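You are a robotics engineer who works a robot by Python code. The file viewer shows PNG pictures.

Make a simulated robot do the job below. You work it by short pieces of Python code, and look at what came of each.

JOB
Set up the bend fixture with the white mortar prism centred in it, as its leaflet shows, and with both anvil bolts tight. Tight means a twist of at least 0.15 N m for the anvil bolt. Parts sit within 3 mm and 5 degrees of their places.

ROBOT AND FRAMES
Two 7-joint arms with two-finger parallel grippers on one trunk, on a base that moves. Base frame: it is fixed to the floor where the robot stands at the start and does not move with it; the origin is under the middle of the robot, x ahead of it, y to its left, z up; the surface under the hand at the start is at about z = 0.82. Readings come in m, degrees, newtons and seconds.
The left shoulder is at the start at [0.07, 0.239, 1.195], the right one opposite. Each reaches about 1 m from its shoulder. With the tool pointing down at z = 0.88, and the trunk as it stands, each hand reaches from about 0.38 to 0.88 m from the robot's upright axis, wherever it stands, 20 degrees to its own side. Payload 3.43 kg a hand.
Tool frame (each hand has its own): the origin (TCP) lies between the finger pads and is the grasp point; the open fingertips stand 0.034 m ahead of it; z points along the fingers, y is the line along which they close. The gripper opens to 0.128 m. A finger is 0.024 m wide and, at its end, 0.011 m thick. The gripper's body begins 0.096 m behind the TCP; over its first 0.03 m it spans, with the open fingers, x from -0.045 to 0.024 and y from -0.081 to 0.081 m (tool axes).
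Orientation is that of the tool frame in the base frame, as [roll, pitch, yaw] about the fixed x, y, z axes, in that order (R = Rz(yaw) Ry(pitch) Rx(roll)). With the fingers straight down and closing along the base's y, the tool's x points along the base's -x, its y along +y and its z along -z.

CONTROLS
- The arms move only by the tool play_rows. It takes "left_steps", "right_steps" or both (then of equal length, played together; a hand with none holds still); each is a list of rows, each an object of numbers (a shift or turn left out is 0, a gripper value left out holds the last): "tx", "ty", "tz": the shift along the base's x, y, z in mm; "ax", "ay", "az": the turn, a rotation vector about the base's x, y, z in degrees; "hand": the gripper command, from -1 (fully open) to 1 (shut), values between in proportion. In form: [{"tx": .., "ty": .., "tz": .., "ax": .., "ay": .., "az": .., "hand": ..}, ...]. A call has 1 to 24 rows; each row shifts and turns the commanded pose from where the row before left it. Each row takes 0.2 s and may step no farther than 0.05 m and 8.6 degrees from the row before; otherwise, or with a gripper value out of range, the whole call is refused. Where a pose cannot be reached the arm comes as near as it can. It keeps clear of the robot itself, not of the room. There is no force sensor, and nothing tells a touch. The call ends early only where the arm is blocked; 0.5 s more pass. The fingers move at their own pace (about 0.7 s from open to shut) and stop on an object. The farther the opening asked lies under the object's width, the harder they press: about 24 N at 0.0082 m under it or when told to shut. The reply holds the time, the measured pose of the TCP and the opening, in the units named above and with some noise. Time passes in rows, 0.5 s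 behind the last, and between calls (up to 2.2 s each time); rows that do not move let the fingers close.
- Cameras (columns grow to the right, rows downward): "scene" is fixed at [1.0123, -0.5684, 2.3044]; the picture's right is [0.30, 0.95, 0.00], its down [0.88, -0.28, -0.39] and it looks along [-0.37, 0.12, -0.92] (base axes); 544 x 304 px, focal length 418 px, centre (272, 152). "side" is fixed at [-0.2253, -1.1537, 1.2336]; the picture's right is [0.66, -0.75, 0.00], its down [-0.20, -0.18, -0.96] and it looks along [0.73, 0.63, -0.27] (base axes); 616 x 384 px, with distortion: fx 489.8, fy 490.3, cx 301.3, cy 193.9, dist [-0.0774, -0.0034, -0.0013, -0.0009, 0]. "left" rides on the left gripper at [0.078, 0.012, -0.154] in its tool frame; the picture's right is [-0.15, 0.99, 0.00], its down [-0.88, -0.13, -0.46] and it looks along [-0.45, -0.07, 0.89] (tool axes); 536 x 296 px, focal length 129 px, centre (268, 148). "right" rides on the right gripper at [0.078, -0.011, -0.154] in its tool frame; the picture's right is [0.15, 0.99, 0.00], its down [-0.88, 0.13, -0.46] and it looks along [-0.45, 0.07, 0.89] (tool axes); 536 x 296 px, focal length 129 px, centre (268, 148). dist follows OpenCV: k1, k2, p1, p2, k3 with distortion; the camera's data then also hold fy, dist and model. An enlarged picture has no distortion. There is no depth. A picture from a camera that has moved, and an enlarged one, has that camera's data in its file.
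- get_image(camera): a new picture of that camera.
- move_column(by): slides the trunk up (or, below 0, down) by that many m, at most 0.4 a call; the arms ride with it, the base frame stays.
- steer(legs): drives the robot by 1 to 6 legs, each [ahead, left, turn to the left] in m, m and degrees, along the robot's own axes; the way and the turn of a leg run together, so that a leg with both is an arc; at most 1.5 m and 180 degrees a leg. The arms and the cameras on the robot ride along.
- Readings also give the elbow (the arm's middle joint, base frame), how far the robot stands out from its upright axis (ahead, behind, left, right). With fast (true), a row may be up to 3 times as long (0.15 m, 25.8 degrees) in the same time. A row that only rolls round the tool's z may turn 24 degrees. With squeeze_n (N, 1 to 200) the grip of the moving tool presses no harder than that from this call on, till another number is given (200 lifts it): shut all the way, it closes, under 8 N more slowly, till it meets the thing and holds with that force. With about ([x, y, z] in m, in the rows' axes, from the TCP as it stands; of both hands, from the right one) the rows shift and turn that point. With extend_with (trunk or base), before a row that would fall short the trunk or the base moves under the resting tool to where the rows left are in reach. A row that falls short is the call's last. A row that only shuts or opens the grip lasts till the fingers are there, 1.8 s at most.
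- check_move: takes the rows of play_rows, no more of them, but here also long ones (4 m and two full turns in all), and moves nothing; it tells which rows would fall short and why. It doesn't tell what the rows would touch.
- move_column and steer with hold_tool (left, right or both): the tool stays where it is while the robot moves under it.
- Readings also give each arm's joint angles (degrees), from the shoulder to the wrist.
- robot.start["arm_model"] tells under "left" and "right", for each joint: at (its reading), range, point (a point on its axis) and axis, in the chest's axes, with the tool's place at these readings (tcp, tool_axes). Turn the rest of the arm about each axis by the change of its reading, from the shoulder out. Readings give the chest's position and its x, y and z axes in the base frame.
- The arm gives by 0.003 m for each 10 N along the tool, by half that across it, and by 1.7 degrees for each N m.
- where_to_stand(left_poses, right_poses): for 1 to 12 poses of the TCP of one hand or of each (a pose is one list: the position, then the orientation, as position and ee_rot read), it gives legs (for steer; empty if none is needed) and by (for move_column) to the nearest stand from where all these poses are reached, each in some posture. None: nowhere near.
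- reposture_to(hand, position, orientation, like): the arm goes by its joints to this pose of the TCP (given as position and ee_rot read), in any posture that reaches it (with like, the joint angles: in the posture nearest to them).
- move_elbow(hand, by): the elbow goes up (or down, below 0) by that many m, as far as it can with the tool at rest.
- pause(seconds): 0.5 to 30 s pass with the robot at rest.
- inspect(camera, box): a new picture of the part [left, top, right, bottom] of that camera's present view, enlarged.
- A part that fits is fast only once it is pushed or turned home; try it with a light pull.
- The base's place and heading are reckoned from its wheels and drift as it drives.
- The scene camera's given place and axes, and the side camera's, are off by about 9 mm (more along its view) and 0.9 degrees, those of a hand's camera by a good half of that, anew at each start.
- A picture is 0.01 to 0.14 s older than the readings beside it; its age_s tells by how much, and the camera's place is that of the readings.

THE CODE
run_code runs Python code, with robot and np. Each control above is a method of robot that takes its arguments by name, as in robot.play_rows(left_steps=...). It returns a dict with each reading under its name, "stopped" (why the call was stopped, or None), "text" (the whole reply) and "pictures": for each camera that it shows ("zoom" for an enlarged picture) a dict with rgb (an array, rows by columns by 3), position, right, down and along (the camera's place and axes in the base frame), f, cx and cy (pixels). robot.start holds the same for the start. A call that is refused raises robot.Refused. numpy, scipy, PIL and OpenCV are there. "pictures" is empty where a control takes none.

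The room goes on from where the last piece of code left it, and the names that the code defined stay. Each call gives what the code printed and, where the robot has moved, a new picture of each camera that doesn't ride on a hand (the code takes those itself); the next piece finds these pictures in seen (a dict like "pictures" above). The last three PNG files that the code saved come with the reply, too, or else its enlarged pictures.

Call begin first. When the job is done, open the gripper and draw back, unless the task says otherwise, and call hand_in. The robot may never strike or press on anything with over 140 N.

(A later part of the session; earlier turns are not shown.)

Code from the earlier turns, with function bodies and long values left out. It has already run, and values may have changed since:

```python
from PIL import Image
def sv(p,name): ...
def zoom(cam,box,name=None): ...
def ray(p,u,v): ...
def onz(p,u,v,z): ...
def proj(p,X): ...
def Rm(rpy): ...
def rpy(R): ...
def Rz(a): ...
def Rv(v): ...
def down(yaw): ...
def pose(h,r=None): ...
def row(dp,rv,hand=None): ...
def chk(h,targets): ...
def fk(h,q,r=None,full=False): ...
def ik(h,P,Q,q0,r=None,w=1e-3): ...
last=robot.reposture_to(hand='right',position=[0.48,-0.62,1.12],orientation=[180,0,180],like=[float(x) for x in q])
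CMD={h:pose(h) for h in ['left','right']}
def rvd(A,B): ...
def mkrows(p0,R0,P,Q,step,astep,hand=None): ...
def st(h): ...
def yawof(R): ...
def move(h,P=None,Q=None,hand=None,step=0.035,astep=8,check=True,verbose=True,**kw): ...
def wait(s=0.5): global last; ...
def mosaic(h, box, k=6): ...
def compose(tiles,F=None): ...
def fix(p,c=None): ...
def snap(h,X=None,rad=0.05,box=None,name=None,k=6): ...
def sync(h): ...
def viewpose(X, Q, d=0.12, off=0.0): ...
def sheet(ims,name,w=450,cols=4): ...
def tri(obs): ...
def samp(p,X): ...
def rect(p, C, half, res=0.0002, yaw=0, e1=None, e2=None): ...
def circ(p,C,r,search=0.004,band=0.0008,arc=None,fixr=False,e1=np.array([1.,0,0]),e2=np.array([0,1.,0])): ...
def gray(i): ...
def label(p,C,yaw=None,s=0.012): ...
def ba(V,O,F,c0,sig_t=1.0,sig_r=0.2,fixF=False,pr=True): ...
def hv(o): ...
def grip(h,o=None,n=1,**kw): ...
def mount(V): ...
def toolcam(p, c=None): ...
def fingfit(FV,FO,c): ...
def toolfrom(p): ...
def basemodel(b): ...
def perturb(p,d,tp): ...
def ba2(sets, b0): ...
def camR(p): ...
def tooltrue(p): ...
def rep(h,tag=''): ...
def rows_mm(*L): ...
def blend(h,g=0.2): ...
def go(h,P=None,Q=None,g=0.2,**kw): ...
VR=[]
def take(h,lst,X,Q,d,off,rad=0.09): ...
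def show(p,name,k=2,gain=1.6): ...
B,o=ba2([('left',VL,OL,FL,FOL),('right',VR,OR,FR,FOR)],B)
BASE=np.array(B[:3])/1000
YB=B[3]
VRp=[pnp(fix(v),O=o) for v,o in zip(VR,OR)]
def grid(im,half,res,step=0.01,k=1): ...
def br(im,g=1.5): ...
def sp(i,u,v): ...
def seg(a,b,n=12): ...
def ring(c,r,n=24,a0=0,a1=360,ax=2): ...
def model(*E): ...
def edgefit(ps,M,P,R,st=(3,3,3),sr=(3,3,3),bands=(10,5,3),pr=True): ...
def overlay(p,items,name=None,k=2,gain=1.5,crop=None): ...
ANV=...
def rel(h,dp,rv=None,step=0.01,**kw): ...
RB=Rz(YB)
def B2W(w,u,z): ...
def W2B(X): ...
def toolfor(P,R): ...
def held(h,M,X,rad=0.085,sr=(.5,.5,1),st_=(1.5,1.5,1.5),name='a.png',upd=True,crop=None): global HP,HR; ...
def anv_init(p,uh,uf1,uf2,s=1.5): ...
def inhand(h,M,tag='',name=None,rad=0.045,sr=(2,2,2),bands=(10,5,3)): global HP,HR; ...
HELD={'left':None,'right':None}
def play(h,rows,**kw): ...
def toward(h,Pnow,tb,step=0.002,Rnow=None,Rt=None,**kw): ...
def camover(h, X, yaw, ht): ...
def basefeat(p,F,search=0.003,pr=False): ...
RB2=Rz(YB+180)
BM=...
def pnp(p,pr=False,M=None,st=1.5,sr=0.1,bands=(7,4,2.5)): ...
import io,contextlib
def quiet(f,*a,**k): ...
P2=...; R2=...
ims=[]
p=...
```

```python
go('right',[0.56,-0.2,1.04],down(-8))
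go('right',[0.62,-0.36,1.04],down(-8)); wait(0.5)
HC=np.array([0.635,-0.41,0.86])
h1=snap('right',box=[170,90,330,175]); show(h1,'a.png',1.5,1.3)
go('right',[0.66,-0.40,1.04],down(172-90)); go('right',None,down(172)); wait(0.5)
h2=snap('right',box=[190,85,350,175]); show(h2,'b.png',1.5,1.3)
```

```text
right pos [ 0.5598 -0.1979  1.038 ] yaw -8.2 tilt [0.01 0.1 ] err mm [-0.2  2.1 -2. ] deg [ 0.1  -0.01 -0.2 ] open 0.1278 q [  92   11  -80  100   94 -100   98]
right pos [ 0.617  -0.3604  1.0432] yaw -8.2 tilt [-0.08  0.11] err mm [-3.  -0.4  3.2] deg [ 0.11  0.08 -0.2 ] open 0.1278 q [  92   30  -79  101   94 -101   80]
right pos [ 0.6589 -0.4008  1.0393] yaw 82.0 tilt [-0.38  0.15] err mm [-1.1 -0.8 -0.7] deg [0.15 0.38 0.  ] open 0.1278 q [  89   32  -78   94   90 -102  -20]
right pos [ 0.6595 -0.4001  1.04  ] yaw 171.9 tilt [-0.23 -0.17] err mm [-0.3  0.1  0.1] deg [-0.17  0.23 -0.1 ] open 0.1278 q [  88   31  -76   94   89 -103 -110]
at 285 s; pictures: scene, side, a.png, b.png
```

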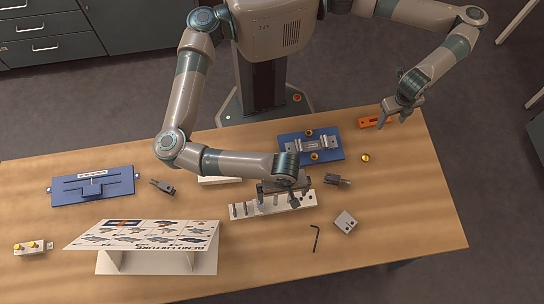

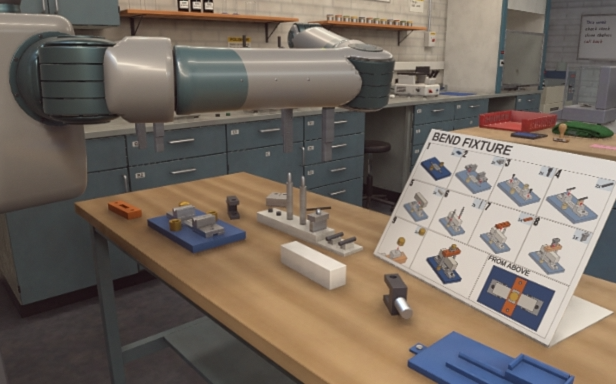

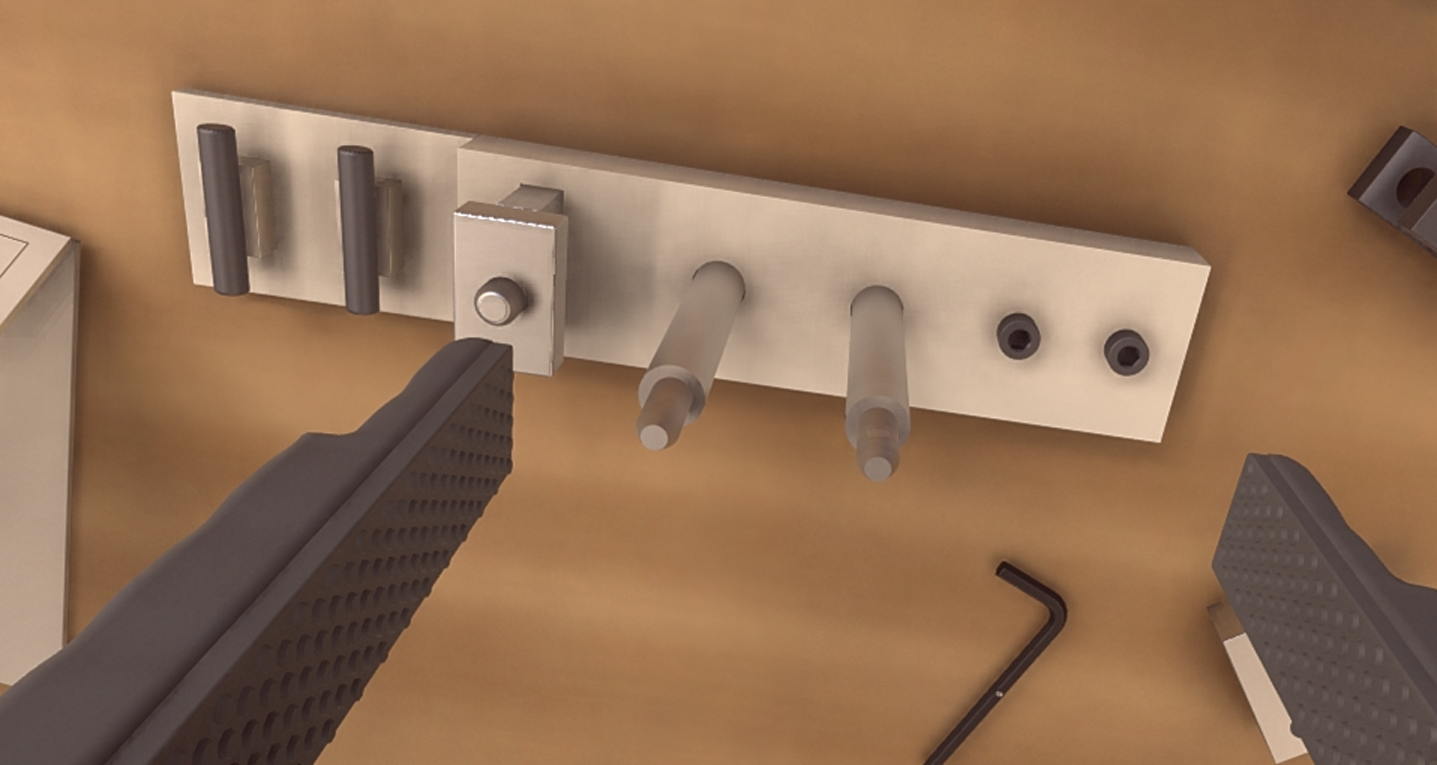

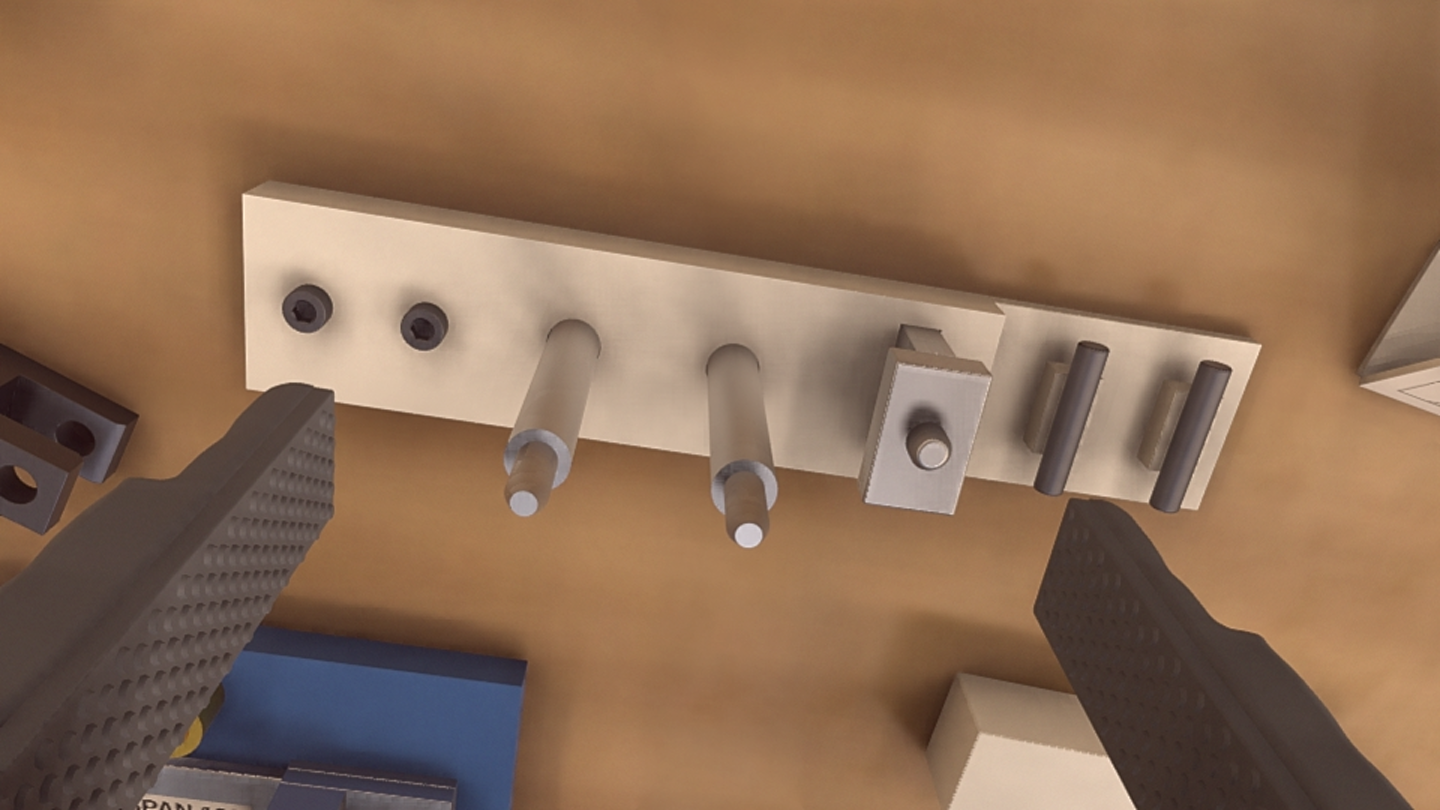

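```python
def t2(a,b,pa=None,pb=None,s=1.5):
    return tri([(pa or h1,(a[0]+.5)/s-.5,(a[1]+.5)/s-.5),(pb or h2,(b[0]+.5)/s-.5,(b[1]+.5)/s-.5)])
HO={}
for k,(a,b) in dict(bolt1=((1127,356),(305,312)),bolt2=((1019,340),(423,330)),post1=((877,468),(524,503)),post2=((654,436),(748,535)),post1s=((877,426),(538,456)),post2s=((672,393),(744,488)),plpin=((492,306),(932,454)),plA=((455,213),(955,514)),plB=((555,226),(865,501)),plC=((551,376),(898,363)),hA=((1210,266),(246,388)),hB=((1160,442),(243,195)),hC=((172,92),(1197,509)),hD=((193,284),(1261,344))).items():
    HO[k],e=t2(a,b); print(k,HO[k],e)
print('holder yaw',np.degrees(np.arctan2(-(HO['hA']-HO['hC'])[0],(HO['hA']-HO['hC'])[1])))
zoom('side',[268,185,345,240],'a.png')
zoom('scene',[290,215,350,260],'b.png')
```

```text
bolt1 [ 0.6511 -0.2834  0.8544] [array([-0.6, -0.2]), array([-0.7, -0.1])]
bolt2 [ 0.6461 -0.3177  0.8545] [array([-0.8, -0.2]), array([-0.9, -0.1])]
post1 [ 0.6397 -0.3618  0.9644] [array([-0.3, -0.1]), array([-0.3, -0. ])]
post2 [ 0.6324 -0.411   0.9643] [array([0.2, 0. ]), array([0.1, 0. ])]
post1s [ 0.6403 -0.3618  0.9386] [array([-0.4, -0.1]), array([-0.4, -0.1])]
post2s [ 0.6323 -0.4111  0.9382] [array([0., 0.]), array([0., 0.])]
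plpin [ 0.6243 -0.4654  0.8953] [array([0.6, 0. ]), array([0.5, 0.1])]
plA [ 0.6017 -0.4757  0.8854] [array([-1.3, -0.1]), array([-1.1, -0.3])]
plB [ 0.6051 -0.4493  0.8846] [array([-0.6, -0.1]), array([-0.5, -0.1])]
plC [ 0.6475 -0.4549  0.8862] [array([-0.4, -0. ]), array([-0.3, -0.1])]
hA [ 0.6246 -0.259   0.8463] [array([-0.4, -0.1]), array([-0.5, -0. ])]
hB [ 0.6832 -0.2679  0.8474] [array([-1. , -0.3]), array([-1.3, -0.1])]
hC [ 0.5788 -0.574   0.8303] [array([0.2, 0. ]), array([0.2, 0. ])]
hD [ 0.6375 -0.5824  0.8308] [array([0.8, 0. ]), array([0.7, 0.2])]
holder yaw -8.273963527601206
at 285 s; pictures: a.png, b.png
```

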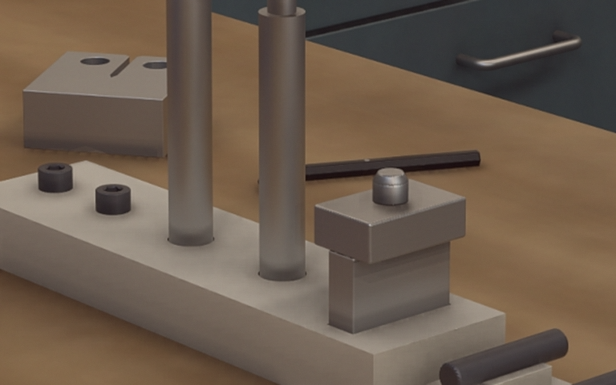

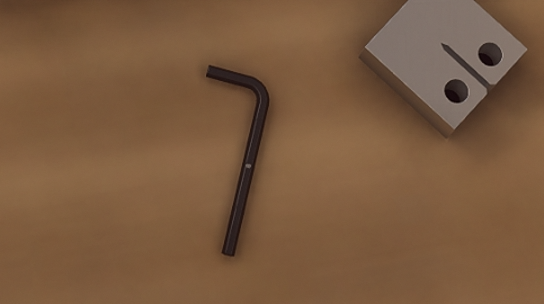

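```python
go('right',[0.65,-0.33,1.04],down(82),hand=hv(0.026)); go('right',[0.651,-0.2834,1.03],down(-8.3))
go('right',[0.651,-0.2834,0.905],step=0.02); wait(0.5)
p=snap('right',HO['bolt1']+[0,-0.015,0],0.04); show(p,'a.png',2,2)
for k in('bolt1','bolt2'): print(circ(p,HO[k],0.0062,0.002,band=0.0008))
zoom('side',[230,150,310,230],'b.png')
```

```text
right pos [ 0.6509 -0.3293  1.0385] yaw 82.0 tilt [-0.11 -0.09] err mm [ 0.9  0.7 -1.5] deg [-0.09  0.11 -0.  ] open 0.0265 q [  92   24  -81   92   92 -100  -14]
right pos [ 0.6521 -0.2819  1.0308] yaw -8.1 tilt [-0.23 -0.17] err mm [1.1 1.5 0.8] deg [-0.17  0.23  0.2 ] open 0.0265 q [ 93  19 -84  89  92 -97  79]
right pos [ 0.6522 -0.2824  0.9042] yaw -8.0 tilt [-0.21 -0.07] err mm [ 1.2  1.  -0.8] deg [-0.04  0.17  0.26] open 0.0265 q [ 82  19 -88  89  83 -90  78]
(array([ 0.6501, -0.2831,  0.8544]), np.float64(0.006389978551271305), np.float64(0.7555555555555555))
(array([ 0.645 , -0.3173,  0.8545]), np.float64(0.006412788985045479), np.float64(0.7111111111111111))
at 293 s; pictures: scene, side, a.png, b.png
```

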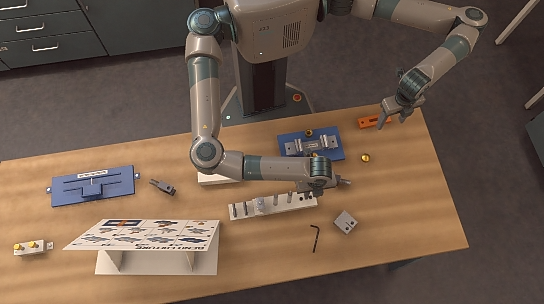

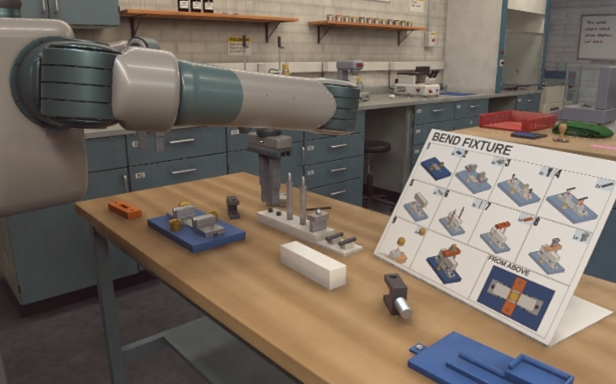

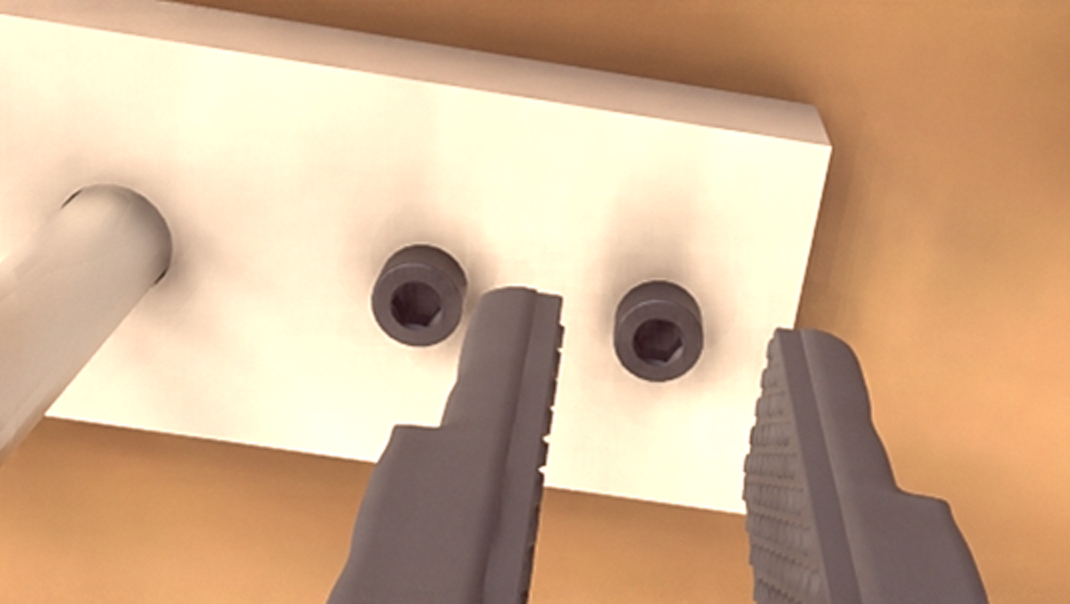

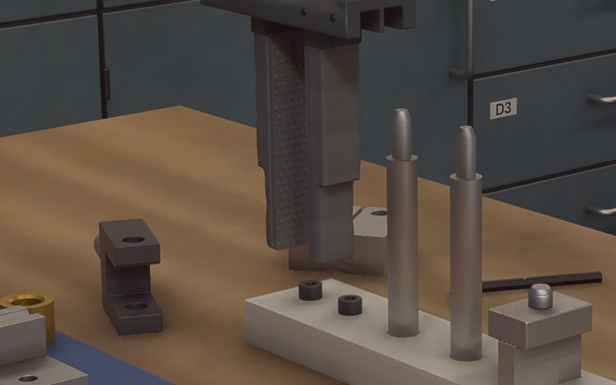

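```python
RH=Rz(-8.35)
for uv in[(831,146),(0,14),(47,416),(744,513)]: print(RH.T@(onz(p,uv[0]/2,uv[1]/2,0.8464)-[0.6501,-0.2831,0.8464])*1000)
HM=model(seg([-30,-70,0],[-30,20,0],20),seg([30,-70,0],[30,20,0],20),seg([-30,20,0],[10,20,0],10),ring([0,0,8],6.5,20,-100,100),ring([0,-35,8],6.5,20,-100,100),ring([0,0,0],6.5,8,140,220),ring([0,-35,0],6.5,8,140,220))
PH=np.array([0.6503,-0.2832,0.8464])
Ph,Rh=edgefit(p,HM,PH,RH,st=(1,1,1.5),sr=(.08,.08,.3),bands=(6,3)); tp,tR=tooltrue(p); print(Ph,tR.T@(Ph-tp)*1000)
rel('right',Ph+[0,0,0.034+0.008]-tp,step=0.005); wait(0.5)
p=snap('right',HO['bolt1']+[0,-0.015,0],0.04)
Ph,Rh=edgefit(p,HM,PH,RH,st=(1,1,1.5),sr=(.08,.08,.3),bands=(6,3)); tp,tR=tooltrue(p); print(Ph,tR.T@(Ph-tp)*1000); overlay(p,[(HM,Ph,Rh)],'a.png')
```

```text
[-29.487   19.9163   0.    ]
[-29.3629 -94.3511   0.    ]
[ 30.2187 -89.1279   0.    ]
[29.9644 18.68    0.    ]
fit [ 0.81  0.17 -2.12 -0.   -0.06  0.02] n 99 inl 0.98 sd [0.09 0.04 0.22 0.08 0.08 0.07]
[ 0.6511 -0.283   0.8443] [ 0.426   0.3127 58.9235]
right pos [ 0.653  -0.2826  0.8882] yaw -8.1 tilt [-0.21 -0.07] err mm [2.3 0.3 0.3] deg [-0.03  0.13  0.11] open 0.0265 q [ 81  19 -88  89  82 -89  78]
fit [ 1.34  0.67 -1.75 -0.   -0.08 -0.06] n 100 inl 0.95 sd [0.09 0.04 0.2  0.08 0.08 0.07]
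[ 0.6516 -0.2825  0.8446] [-0.4904  0.1517 42.6564]
at 295 s; pictures: scene, side, a.png
```

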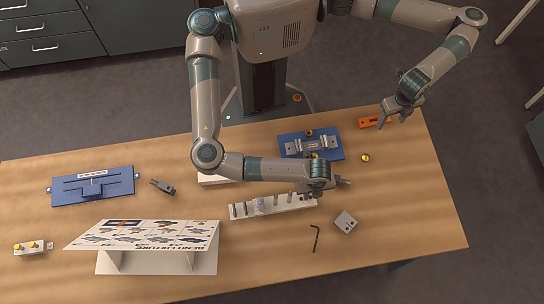

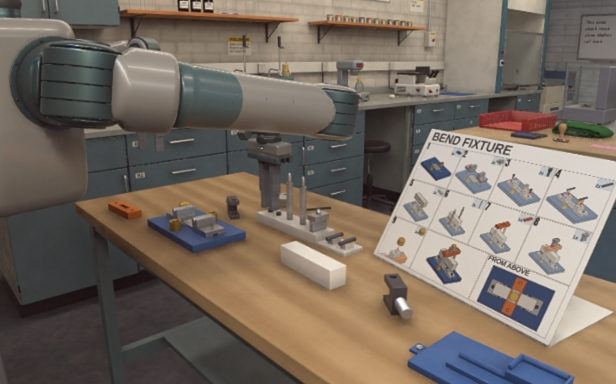

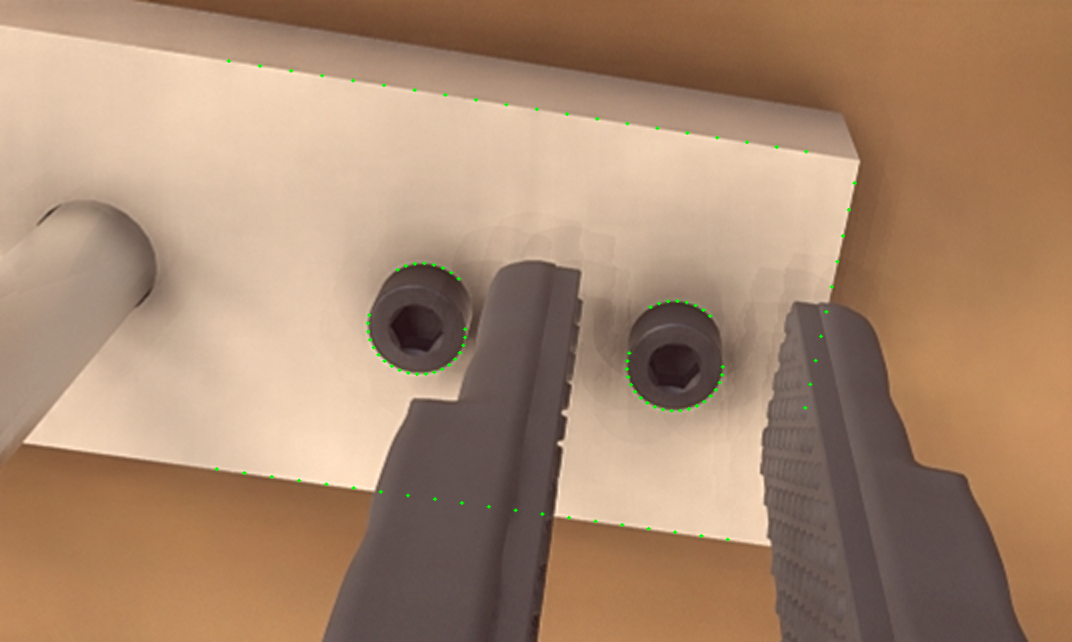

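```python
rel('right',Ph+[0,0,0.034+0.0015]-tp,step=0.002,hand=hv(0.019)); wait(0.5)
p=snap('right',HO['bolt1']+[0,-0.015,0],0.04)
Ph,Rh=edgefit(p,HM,Ph,RH,st=(1,1,1.5),sr=(.08,.08,.3),bands=(6,3)); tp,tR=tooltrue(p); print(Ph,tR.T@(Ph-tp)*1000)
grip('right',None,3); HELD['right']=last['right_opening']
z=zoom('side',[250,190,300,222]); show(z,'a.png',1.5,1.5)
p=snap('right',HO['bolt1'],0.025); show(p,'b.png',2,2)
```

```text
right pos [ 0.651  -0.2819  0.8803] yaw -8.0 tilt [-0.23 -0.17] err mm [-0.1  1.  -0.5] deg [-0.13  0.15  0.21] open 0.0184 q [ 81  19 -88  89  81 -88  78]
fit [-0.85  0.16 -0.91 -0.02 -0.09  0.07] n 99 inl 0.98 sd [0.09 0.04 0.19 0.08 0.07 0.07]
[ 0.6508 -0.2824  0.8437] [-0.4234  0.7321 35.8046]
right opening 0.0121
at 298 s; pictures: scene, side, a.png, b.png
```

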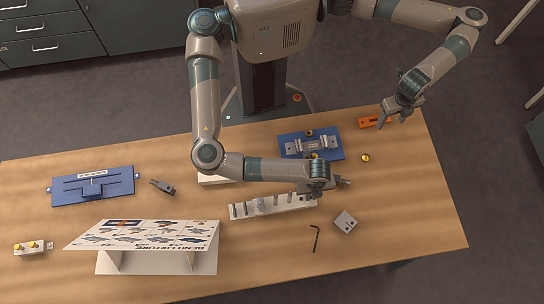

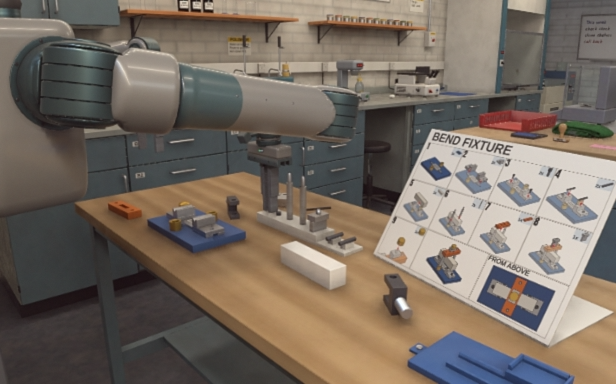

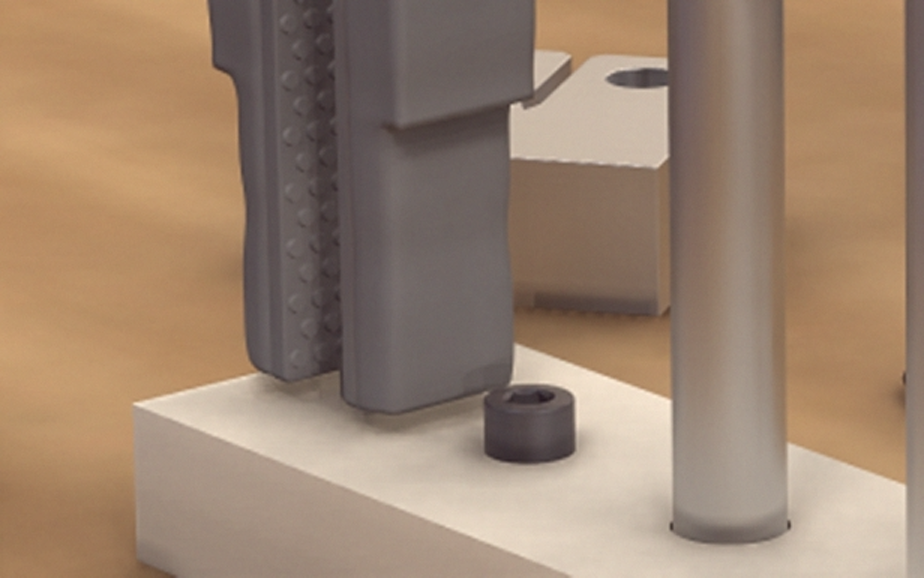

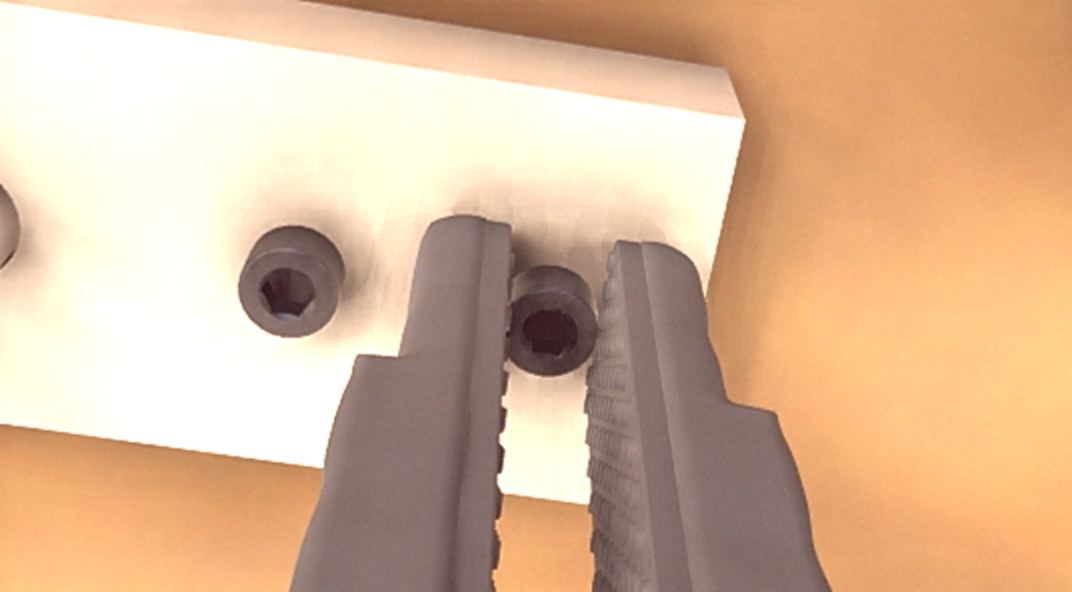

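```python
rel('right',[0,0,0.012],step=0.002,verbose=False); rel('right',[0,0,0.026],step=0.004); wait(0.5)
z=zoom('side',[245,180,300,220]); show(z,'a.png',1.5,1.5)
p=snap('right',CMD['right'][0]-[0,0,0.04],0.025); show(p,'b.png',2,2)
```

```text
right pos [ 0.6509 -0.2847  0.9181] yaw -7.9 tilt [ 0.16 -0.32] err mm [-0.2 -1.8 -0.7] deg [-0.28 -0.23  0.31] open 0.0121 q [ 83  19 -87  90  83 -91  79]
at 302 s; pictures: scene, side, a.png, b.png
```

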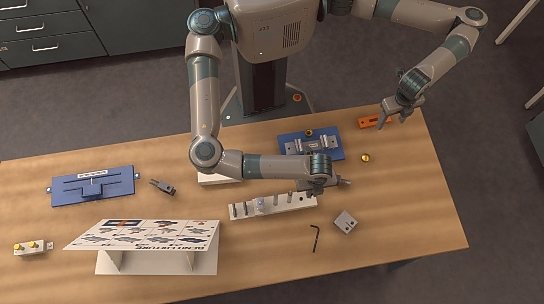

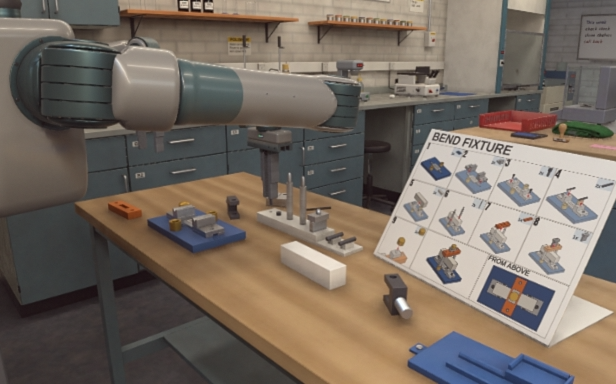

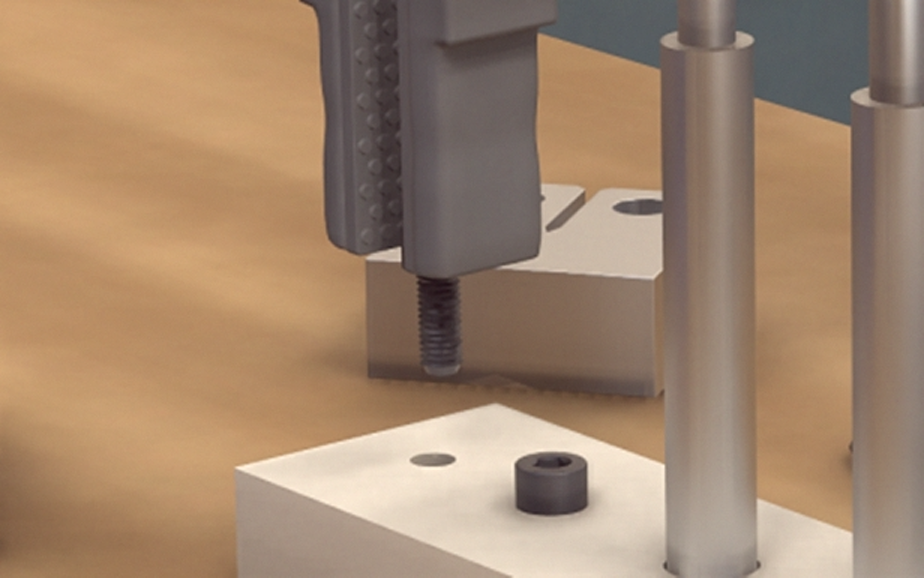

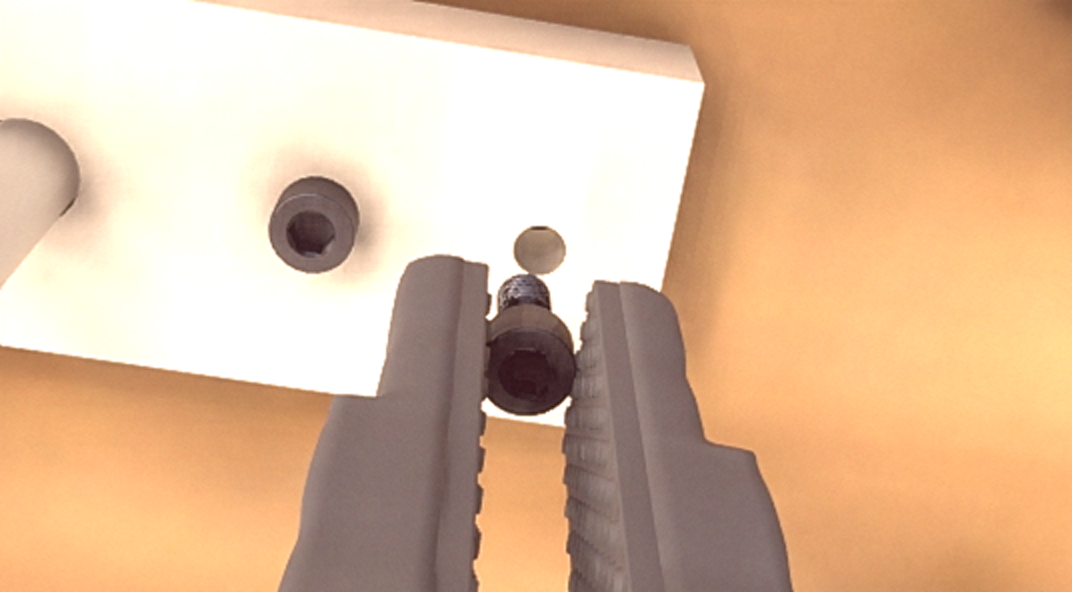

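```python
QO=RB@Rv([-70,0,0])@down(90); PO=B2W(0,181,38)
go('left',[0.52,0.03,1.0],down(82),hand=1)
go('left',PO+[0,0.01,0.07],QO,astep=6)
go('left',PO,QO,step=0.015); print(last['left_elbow'])
go('right',[0.64,-0.27,0.945],step=0.012,g=0.1)
go('right',B2W(0,86,100),down(YB),step=0.02,g=0.1)
go('right',B2W(0,86,14+58+8),step=0.005,g=0.1); wait(0.5)
pl=snap('left',B2W(0,70,20),0.06); show(pl,'a.png',1.5,1.6)
pr_=pnp(snap('right',B2W(0,40,10),0.1),True); tp,tR=tooltrue(pr_); print('tool in base',W2B(tp),np.degrees(tR[:2,2]))
```

```text
left pos [0.5194 0.0321 1.0006] yaw 81.8 tilt [-0.21 -0.07] err mm [-0.6  2.1  0.6] deg [-0.07  0.21 -0.2 ] open 0.0 q [ 90  55 -84 124 -86  95 -30]
left pos [ 0.4838 -0.0173  0.9511] yaw 81.8 tilt [ -7.56 -53.17] err mm [-2.2  2.7  1.5] deg [ 0.39 -0.09  0.27] open 0.0 q [ 52  69 -69 110 -36  57 -88]
left pos [ 0.4864 -0.0308  0.882 ] yaw 81.8 tilt [ -7.66 -53.19] err mm [ 0.4 -0.8  2.4] deg [ 0.3  -0.04  0.18] open 0.0 q [ 46  65 -70 106 -38  55 -95]
[0.2473, 0.371, 1.0606]
right pos [ 0.6395 -0.2706  0.9419] yaw -8.1 tilt [ 0.14 -0.42] err mm [-0.5 -0.6 -3.1] deg [-0.38 -0.22  0.11] open 0.0121 q [ 85  18 -86  92  85 -93  82]
right pos [ 0.476  -0.1239  0.9399] yaw -8.5 tilt [-0. -0.] err mm [ 3.8  0.1 -1.7] deg [-0.    0.   -0.12] open 0.0121 q [ 84   2 -87 106  85 -94 112]
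right pos [ 0.4719 -0.1246  0.9217] yaw -8.5 tilt [0.01 0.1 ] err mm [-0.3 -0.6  0.1] deg [ 0.1  -0.01 -0.11] open 0.0121 q [ 82   2 -88 106  83 -94 112]
fit [ 0.98  0.09  1.31  0.   -0.04  0.09] n 147 inl 0.97 sd [0.03 0.04 0.07 0.03 0.05 0.02]
tool in base [ 0.0832 85.4943 79.2053] [-0.0635  0.0579]
at 315 s; pictures: scene, side, a.png
```

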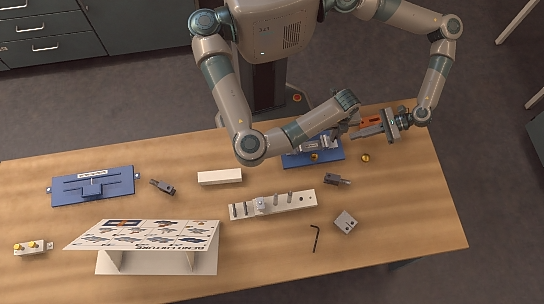

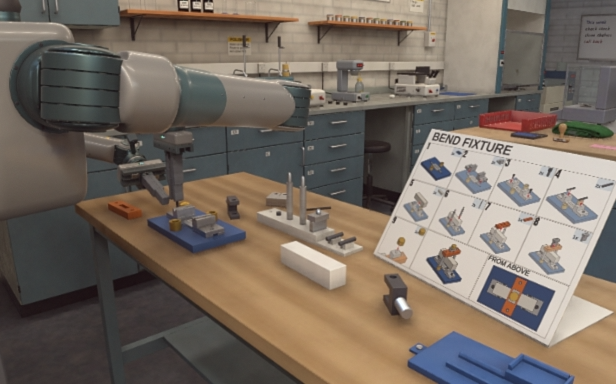

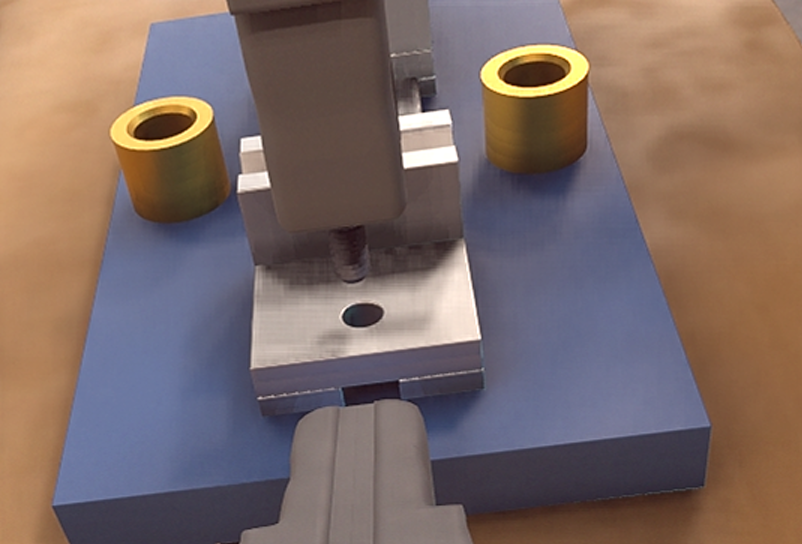

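```python
def camdir(p,P,R):
    d=R.T@(p['position']-P); return np.degrees(np.arctan2(d[1],d[0]))
def sil(a,r,z0,z1,n=8):
    out=[]
    for s in(90,-90):
        c,s_=np.cos(np.radians(a+s))*r,np.sin(np.radians(a+s))*r; out.append(seg([c,s_,z0],[c,s_,z1],n))
    return model(*out)
def vrect(p,C,half,res=0.0001):
    d=p['position']-C; d[2]=0; d/=np.linalg.norm(d); e1=np.cross([0,0,1],d)
    return rect(p,C,half,res,e1=e1,e2=np.array([0,0,-1.]))
def lobs(X=None,rad=0.09): return pnp(snap('left',B2W(0,60,10) if X is None else X,rad),sr=0.1)
pl=lobs(); print(W2B(pl['position']))
C=B2W(-0.26,85.7,14)
im1=grid(br(vrect(pl,C+[0,0,.015],(0.02,0.025),0.00005),2),(0.02,0.025),0.00005,0.005)
Image.fromarray(im1).save('a.png')
def BOLT_R(p,P,R):
    a=camdir(p,P,R); return model(ring([0,0,8],6.5,16,a+110,a+250),ring([0,0,0],6.5,10,a-50,a+50))
Pb,Rb=edgefit(pr_,BOLT_R,tp+tR@[-0.0004,0,0.0358],np.eye(3),st=(.7,.7,.4),sr=(.3,.3,.01),bands=(5,3)); print('head',W2B(Pb),tR.T@(Pb-tp)*1000)
overlay(pr_,[(BOLT_R,Pb,Rb),(model(ring([0,0,-20],4,16),ring([0,0,-19],4,16)),Pb,Rb)],'b.png',k=4,gain=2.5,crop=100)
```

```text
[-13.5874 297.8623 168.2472]
fit [-0.17 -0.22 -0.23  0.01 -0.06 -0.  ] n 26 inl 0.92 sd [0.18 0.08 0.37 0.3  0.3  0.01]
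head [ 0.2975 85.2848 43.1788] [-0.2597 -0.2391 36.026 ]
at 315 s; pictures: a.png, b.png
```

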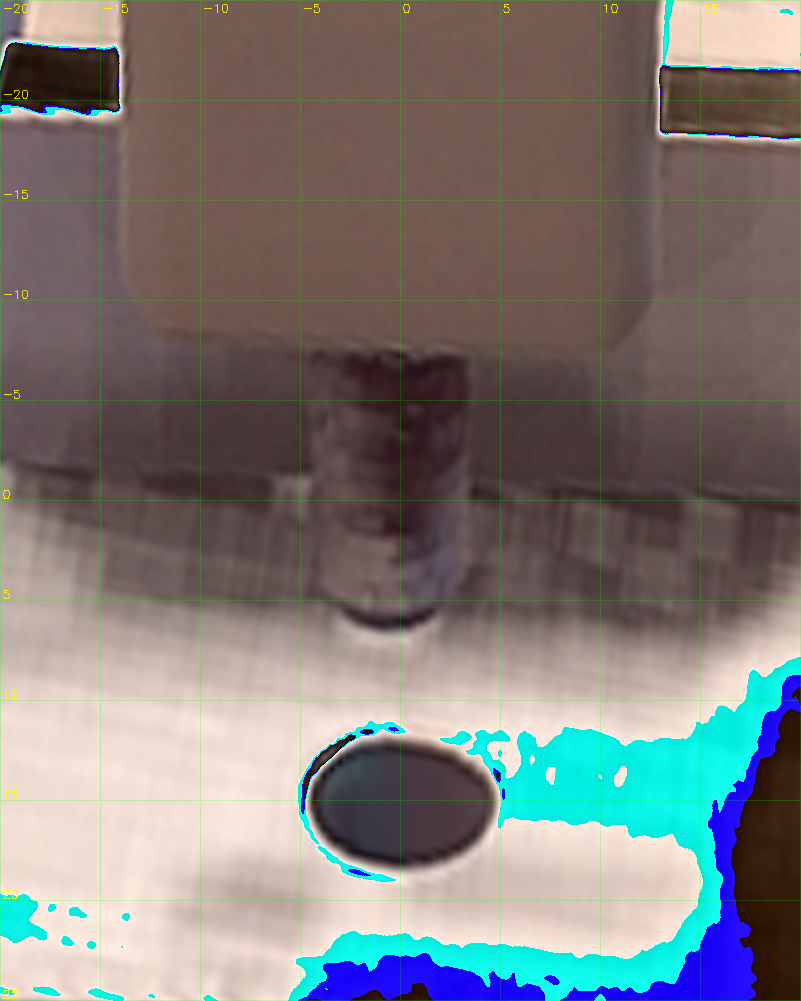

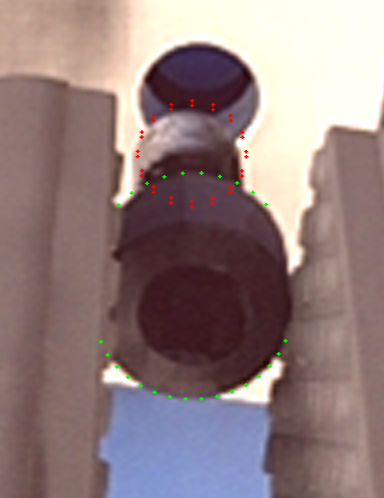

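```python
def br(im,g=1.5): return np.clip(im*float(g),0,255).astype(np.uint8)
def meas(h,X=None,rad=0.1,k=6):
    p=pnp(snap(h,B2W(0,0,10) if X is None else X,rad,k=k)); tp,tR=tooltrue(p); return p,tp,tR
def servo(h,tgt,off=np.zeros(3),tol=(0.35,0.35,0.7),n=6,X=None,step=0.002,first=None,rad=0.1):
    # bring the tool point off (tool frame) to tgt (base-plate mm)
    for i in range(n+1):
        p,tp,tR=first if (i==0 and first is not None) else meas(h,X,rad)
        b=W2B(tp+tR@off); e=np.array(tgt)-b
        print('  at',np.round(b,2),'tilt',np.round(np.degrees(tR[:2,2]),2),'yaw %.2f'%(yawof(tR)-B[3]))
        if (np.abs(e)<np.array(tol)).all() or i==n: return p,tp,tR
        rel(h,Rz(B[3])@e/1000,step=min(step,max(np.linalg.norm(e)/3000,1e-4)),verbose=False,check=False); wait(0.5)
TIP=tR.T@(B2W(0.4,84.9,23.5)-tp); print(TIP)
XA=B2W(0,40,10)
p,tp,tR=servo('right',(-0.15,85.8,16),TIP,X=XA,first=(pr_,tp,tR))
def lview(name,C=B2W(0,86,14),up=0.010):
    pl=lobs(); im=grid(br(vrect(pl,C+[0,0,up],(0.025,0.025),0.0001),1.8),(0.025,0.025),0.0001,0.005)
    if name: Image.fromarray(im).save(name)
    return im
i1=lview(None)
rel('right',[0,0,-0.005],step=0.001,verbose=False); wait(0.5)
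p,tp,tR=meas('right',XA); print('tip',W2B(tp+tR@TIP),'true-cmd',(tp-CMD['right'][0])*1000)
i2=lview(None); Image.fromarray(np.hstack([i1,i2])).save('a.png')
```

```text
[-0.0004 -0.0006  0.0557]
  at [ 0.4 84.9 23.5] tilt [-0.06  0.06] yaw -0.15
  at [-0.66 85.98 15.78] tilt [-0.08  0.06] yaw -0.15
  at [ 0.05 86.03 15.87] tilt [-0.04  0.08] yaw -0.16
tip [ 0.2814 86.5371 10.5499] true-cmd [ 0.0947  0.493  -1.4698]
at 320 s; pictures: scene, side, a.png
```

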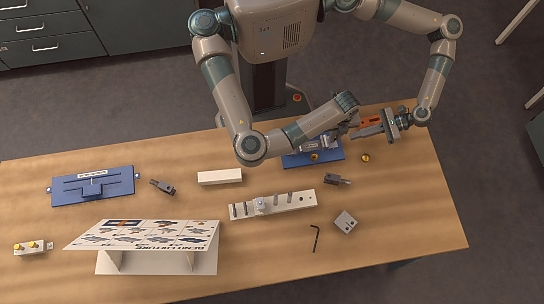

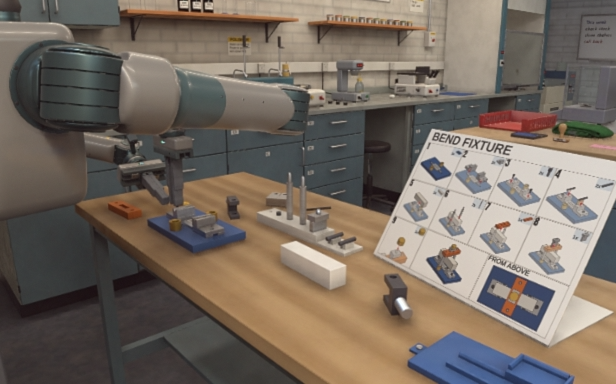

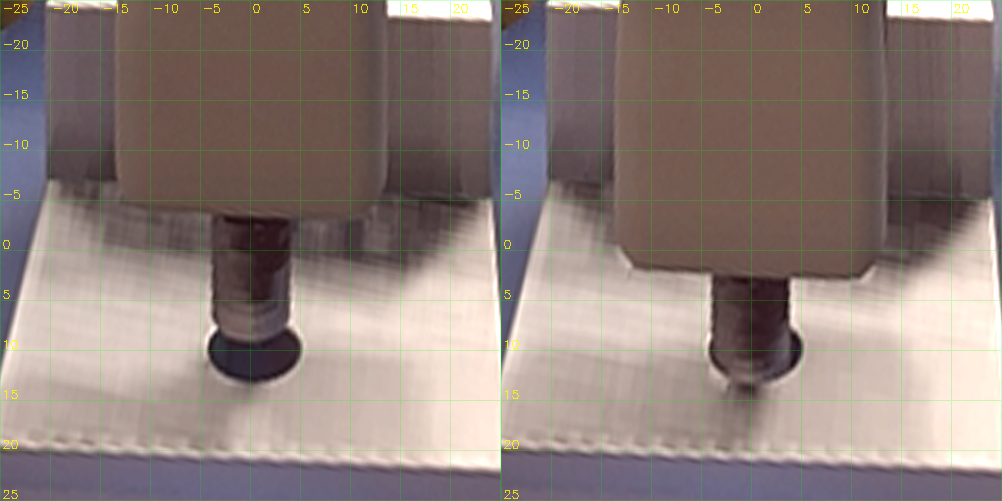

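```python
def headfit(p,tp,tR,zs=0.036):
    Pb,Rb=edgefit(p,BOLT_R,tp+tR@[-0.0003,-0.0002,zs],np.eye(3),st=(.7,.7,.4),sr=(.3,.3,.01),bands=(5,3),pr=False); print('   head in tool',np.round(tR.T@(Pb-tp)*1000,2),'base',np.round(W2B(Pb),2)); return Pb
ims=[]
for z in(5.5,1.0,-1.0):
    rel('right',B2W(-0.1,85.8,z)-(tp+tR@TIP),step=0.001,verbose=False); wait(0.5)
    p,tp,tR=meas('right',XA); print('tip',W2B(tp+tR@TIP),'true-cmd',(tp-CMD['right'][0])*1000,last['right_opening']); headfit(p,tp,tR)
    ims.append(lview(None))
Image.fromarray(np.hstack(ims)).save('a.png')
```

```text
tip [-0.9844 86.2358  6.778 ] true-cmd [-0.7077  1.0199 -0.1914] 0.0121
   head in tool [-0.35 -0.19 36.17] base [-1.   86.66 26.31]
tip [ 0.4256 85.3722 -0.2817] true-cmd [-0.2454  0.5104 -1.473 ] 0.0121
   head in tool [-0.31 -0.24 36.2 ] base [ 0.38 85.75 19.22]
tip [ 0.1579 85.5295 -0.2807] true-cmd [-0.0594  0.2361 -0.7542] 0.0121
   head in tool [-0.32 -0.24 36.23] base [ 0.1  85.92 19.19]
at 325 s; pictures: scene, side, a.png
```

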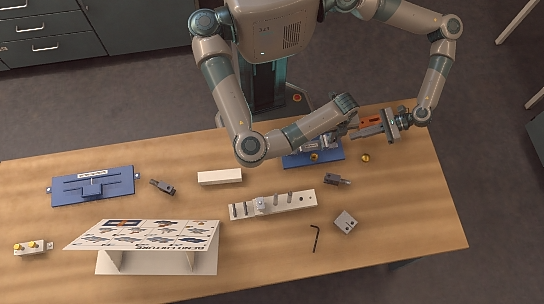

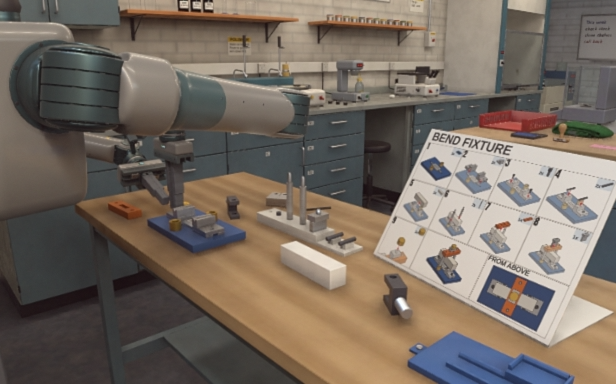

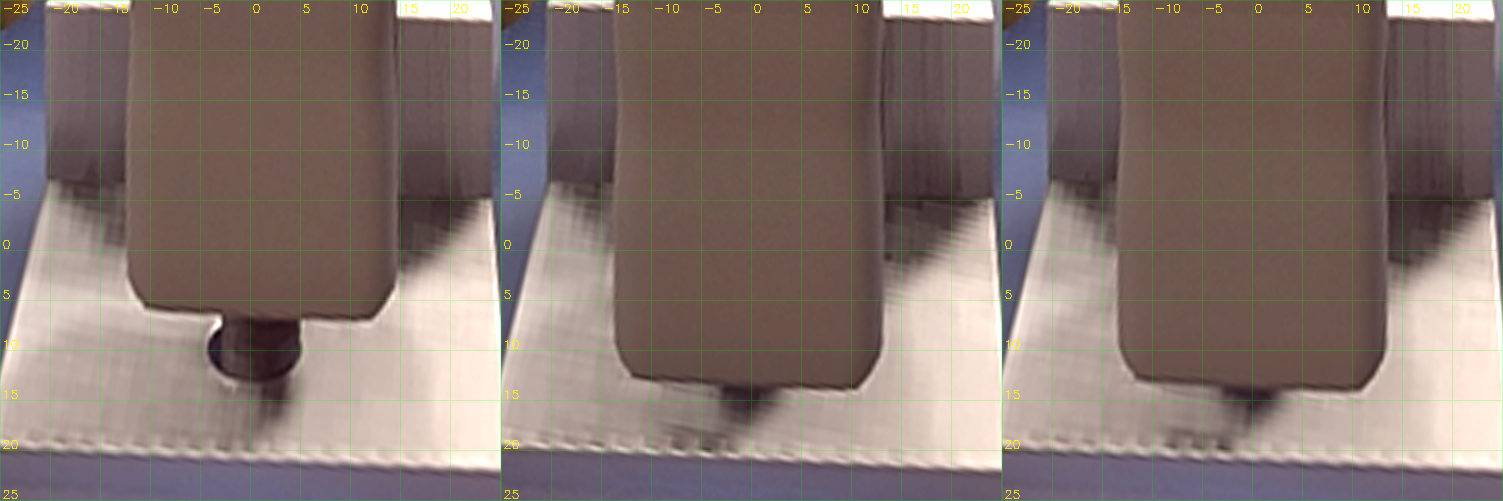

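```python
def spin(h,deg,off=np.zeros(3),dz=0,astep=8.0,hand=None,**kw):
    p,R=CMD[h]; n=int(np.ceil(abs(deg)/astep)); a=R@np.array([off[0],off[1],0]); rows=[]
    for i in range(n):
        a2=Rz(deg/n)@a; rows.append(row(a-a2+[0,0,dz/n],[0,0,deg/n],hand)); a=a2
    play(h,rows,**kw)
def bstate(tag,X=None,h='right'):
    wait(0.5); p,tp,tR=meas(h,XA if X is None else X); print(tag,'tool',np.round(W2B(tp),2),'yaw %.2f'%(yawof(tR)-B[3]),'true-cmd',np.round((tp-CMD[h][0])*1000,1),np.round(rvd(tR,CMD[h][1]),2),'open',last[h+'_opening'],'q7',last[h+'_joint angles'][6]); return p,tp,tR
OFF=np.array([-0.0003,-0.00024,0])
rel('right',[0,0,-0.0015],step=0.0005,verbose=False); p,tp,tR=bstate('press'); headfit(p,tp,tR)
spin('right',90,OFF); p,tp,tR=bstate('ccw90'); headfit(p,tp,tR); i1=lview(None)
spin('right',90,OFF); p,tp,tR=bstate('ccw180'); headfit(p,tp,tR); i2=lview(None)
spin('right',90,OFF); p,tp,tR=bstate('ccw270'); headfit(p,tp,tR); i3=lview(None)
Image.fromarray(np.hstack([i1,i2,i3])).save('a.png')
```

```text
press tool [-0.19 86.22 54.68] yaw -0.16 true-cmd [-0.1  0.3  0. ] [ 0.05  0.03 -0.13] open 0.0121 q7 111.9
   head in tool [-0.12 -0.28 36.07] base [-0.09 85.98 18.61]
ccw90 tool [-0.29 86.7  53.57] yaw 89.77 true-cmd [-0.1  1.4 -1.1] [-0.2  -0.31 -0.21] open 0.0116 q7 22.7
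   head in tool [ 0.15 -0.11 36.05] base [ 0.03 86.45 17.52]
ccw180 tool [-1.15 85.73 53.21] yaw 179.77 true-cmd [-1.6  0.5 -1.5] [ 0.29 -0.1  -0.2 ] open 0.0125 q7 -67.1
   head in tool [ 0.5  -0.05 36.19] base [-0.61 85.96 17.02]
ccw270 tool [ 0.23 85.67 53.18] yaw -90.19 true-cmd [-0.3 -0.3 -1.5] [ 0.1   0.09 -0.16] open 0.0117 q7 -157.1
   head in tool [-0.07 -0.22 35.93] base [-0.05 85.65 17.25]
at 337 s; pictures: scene, side, a.png
```

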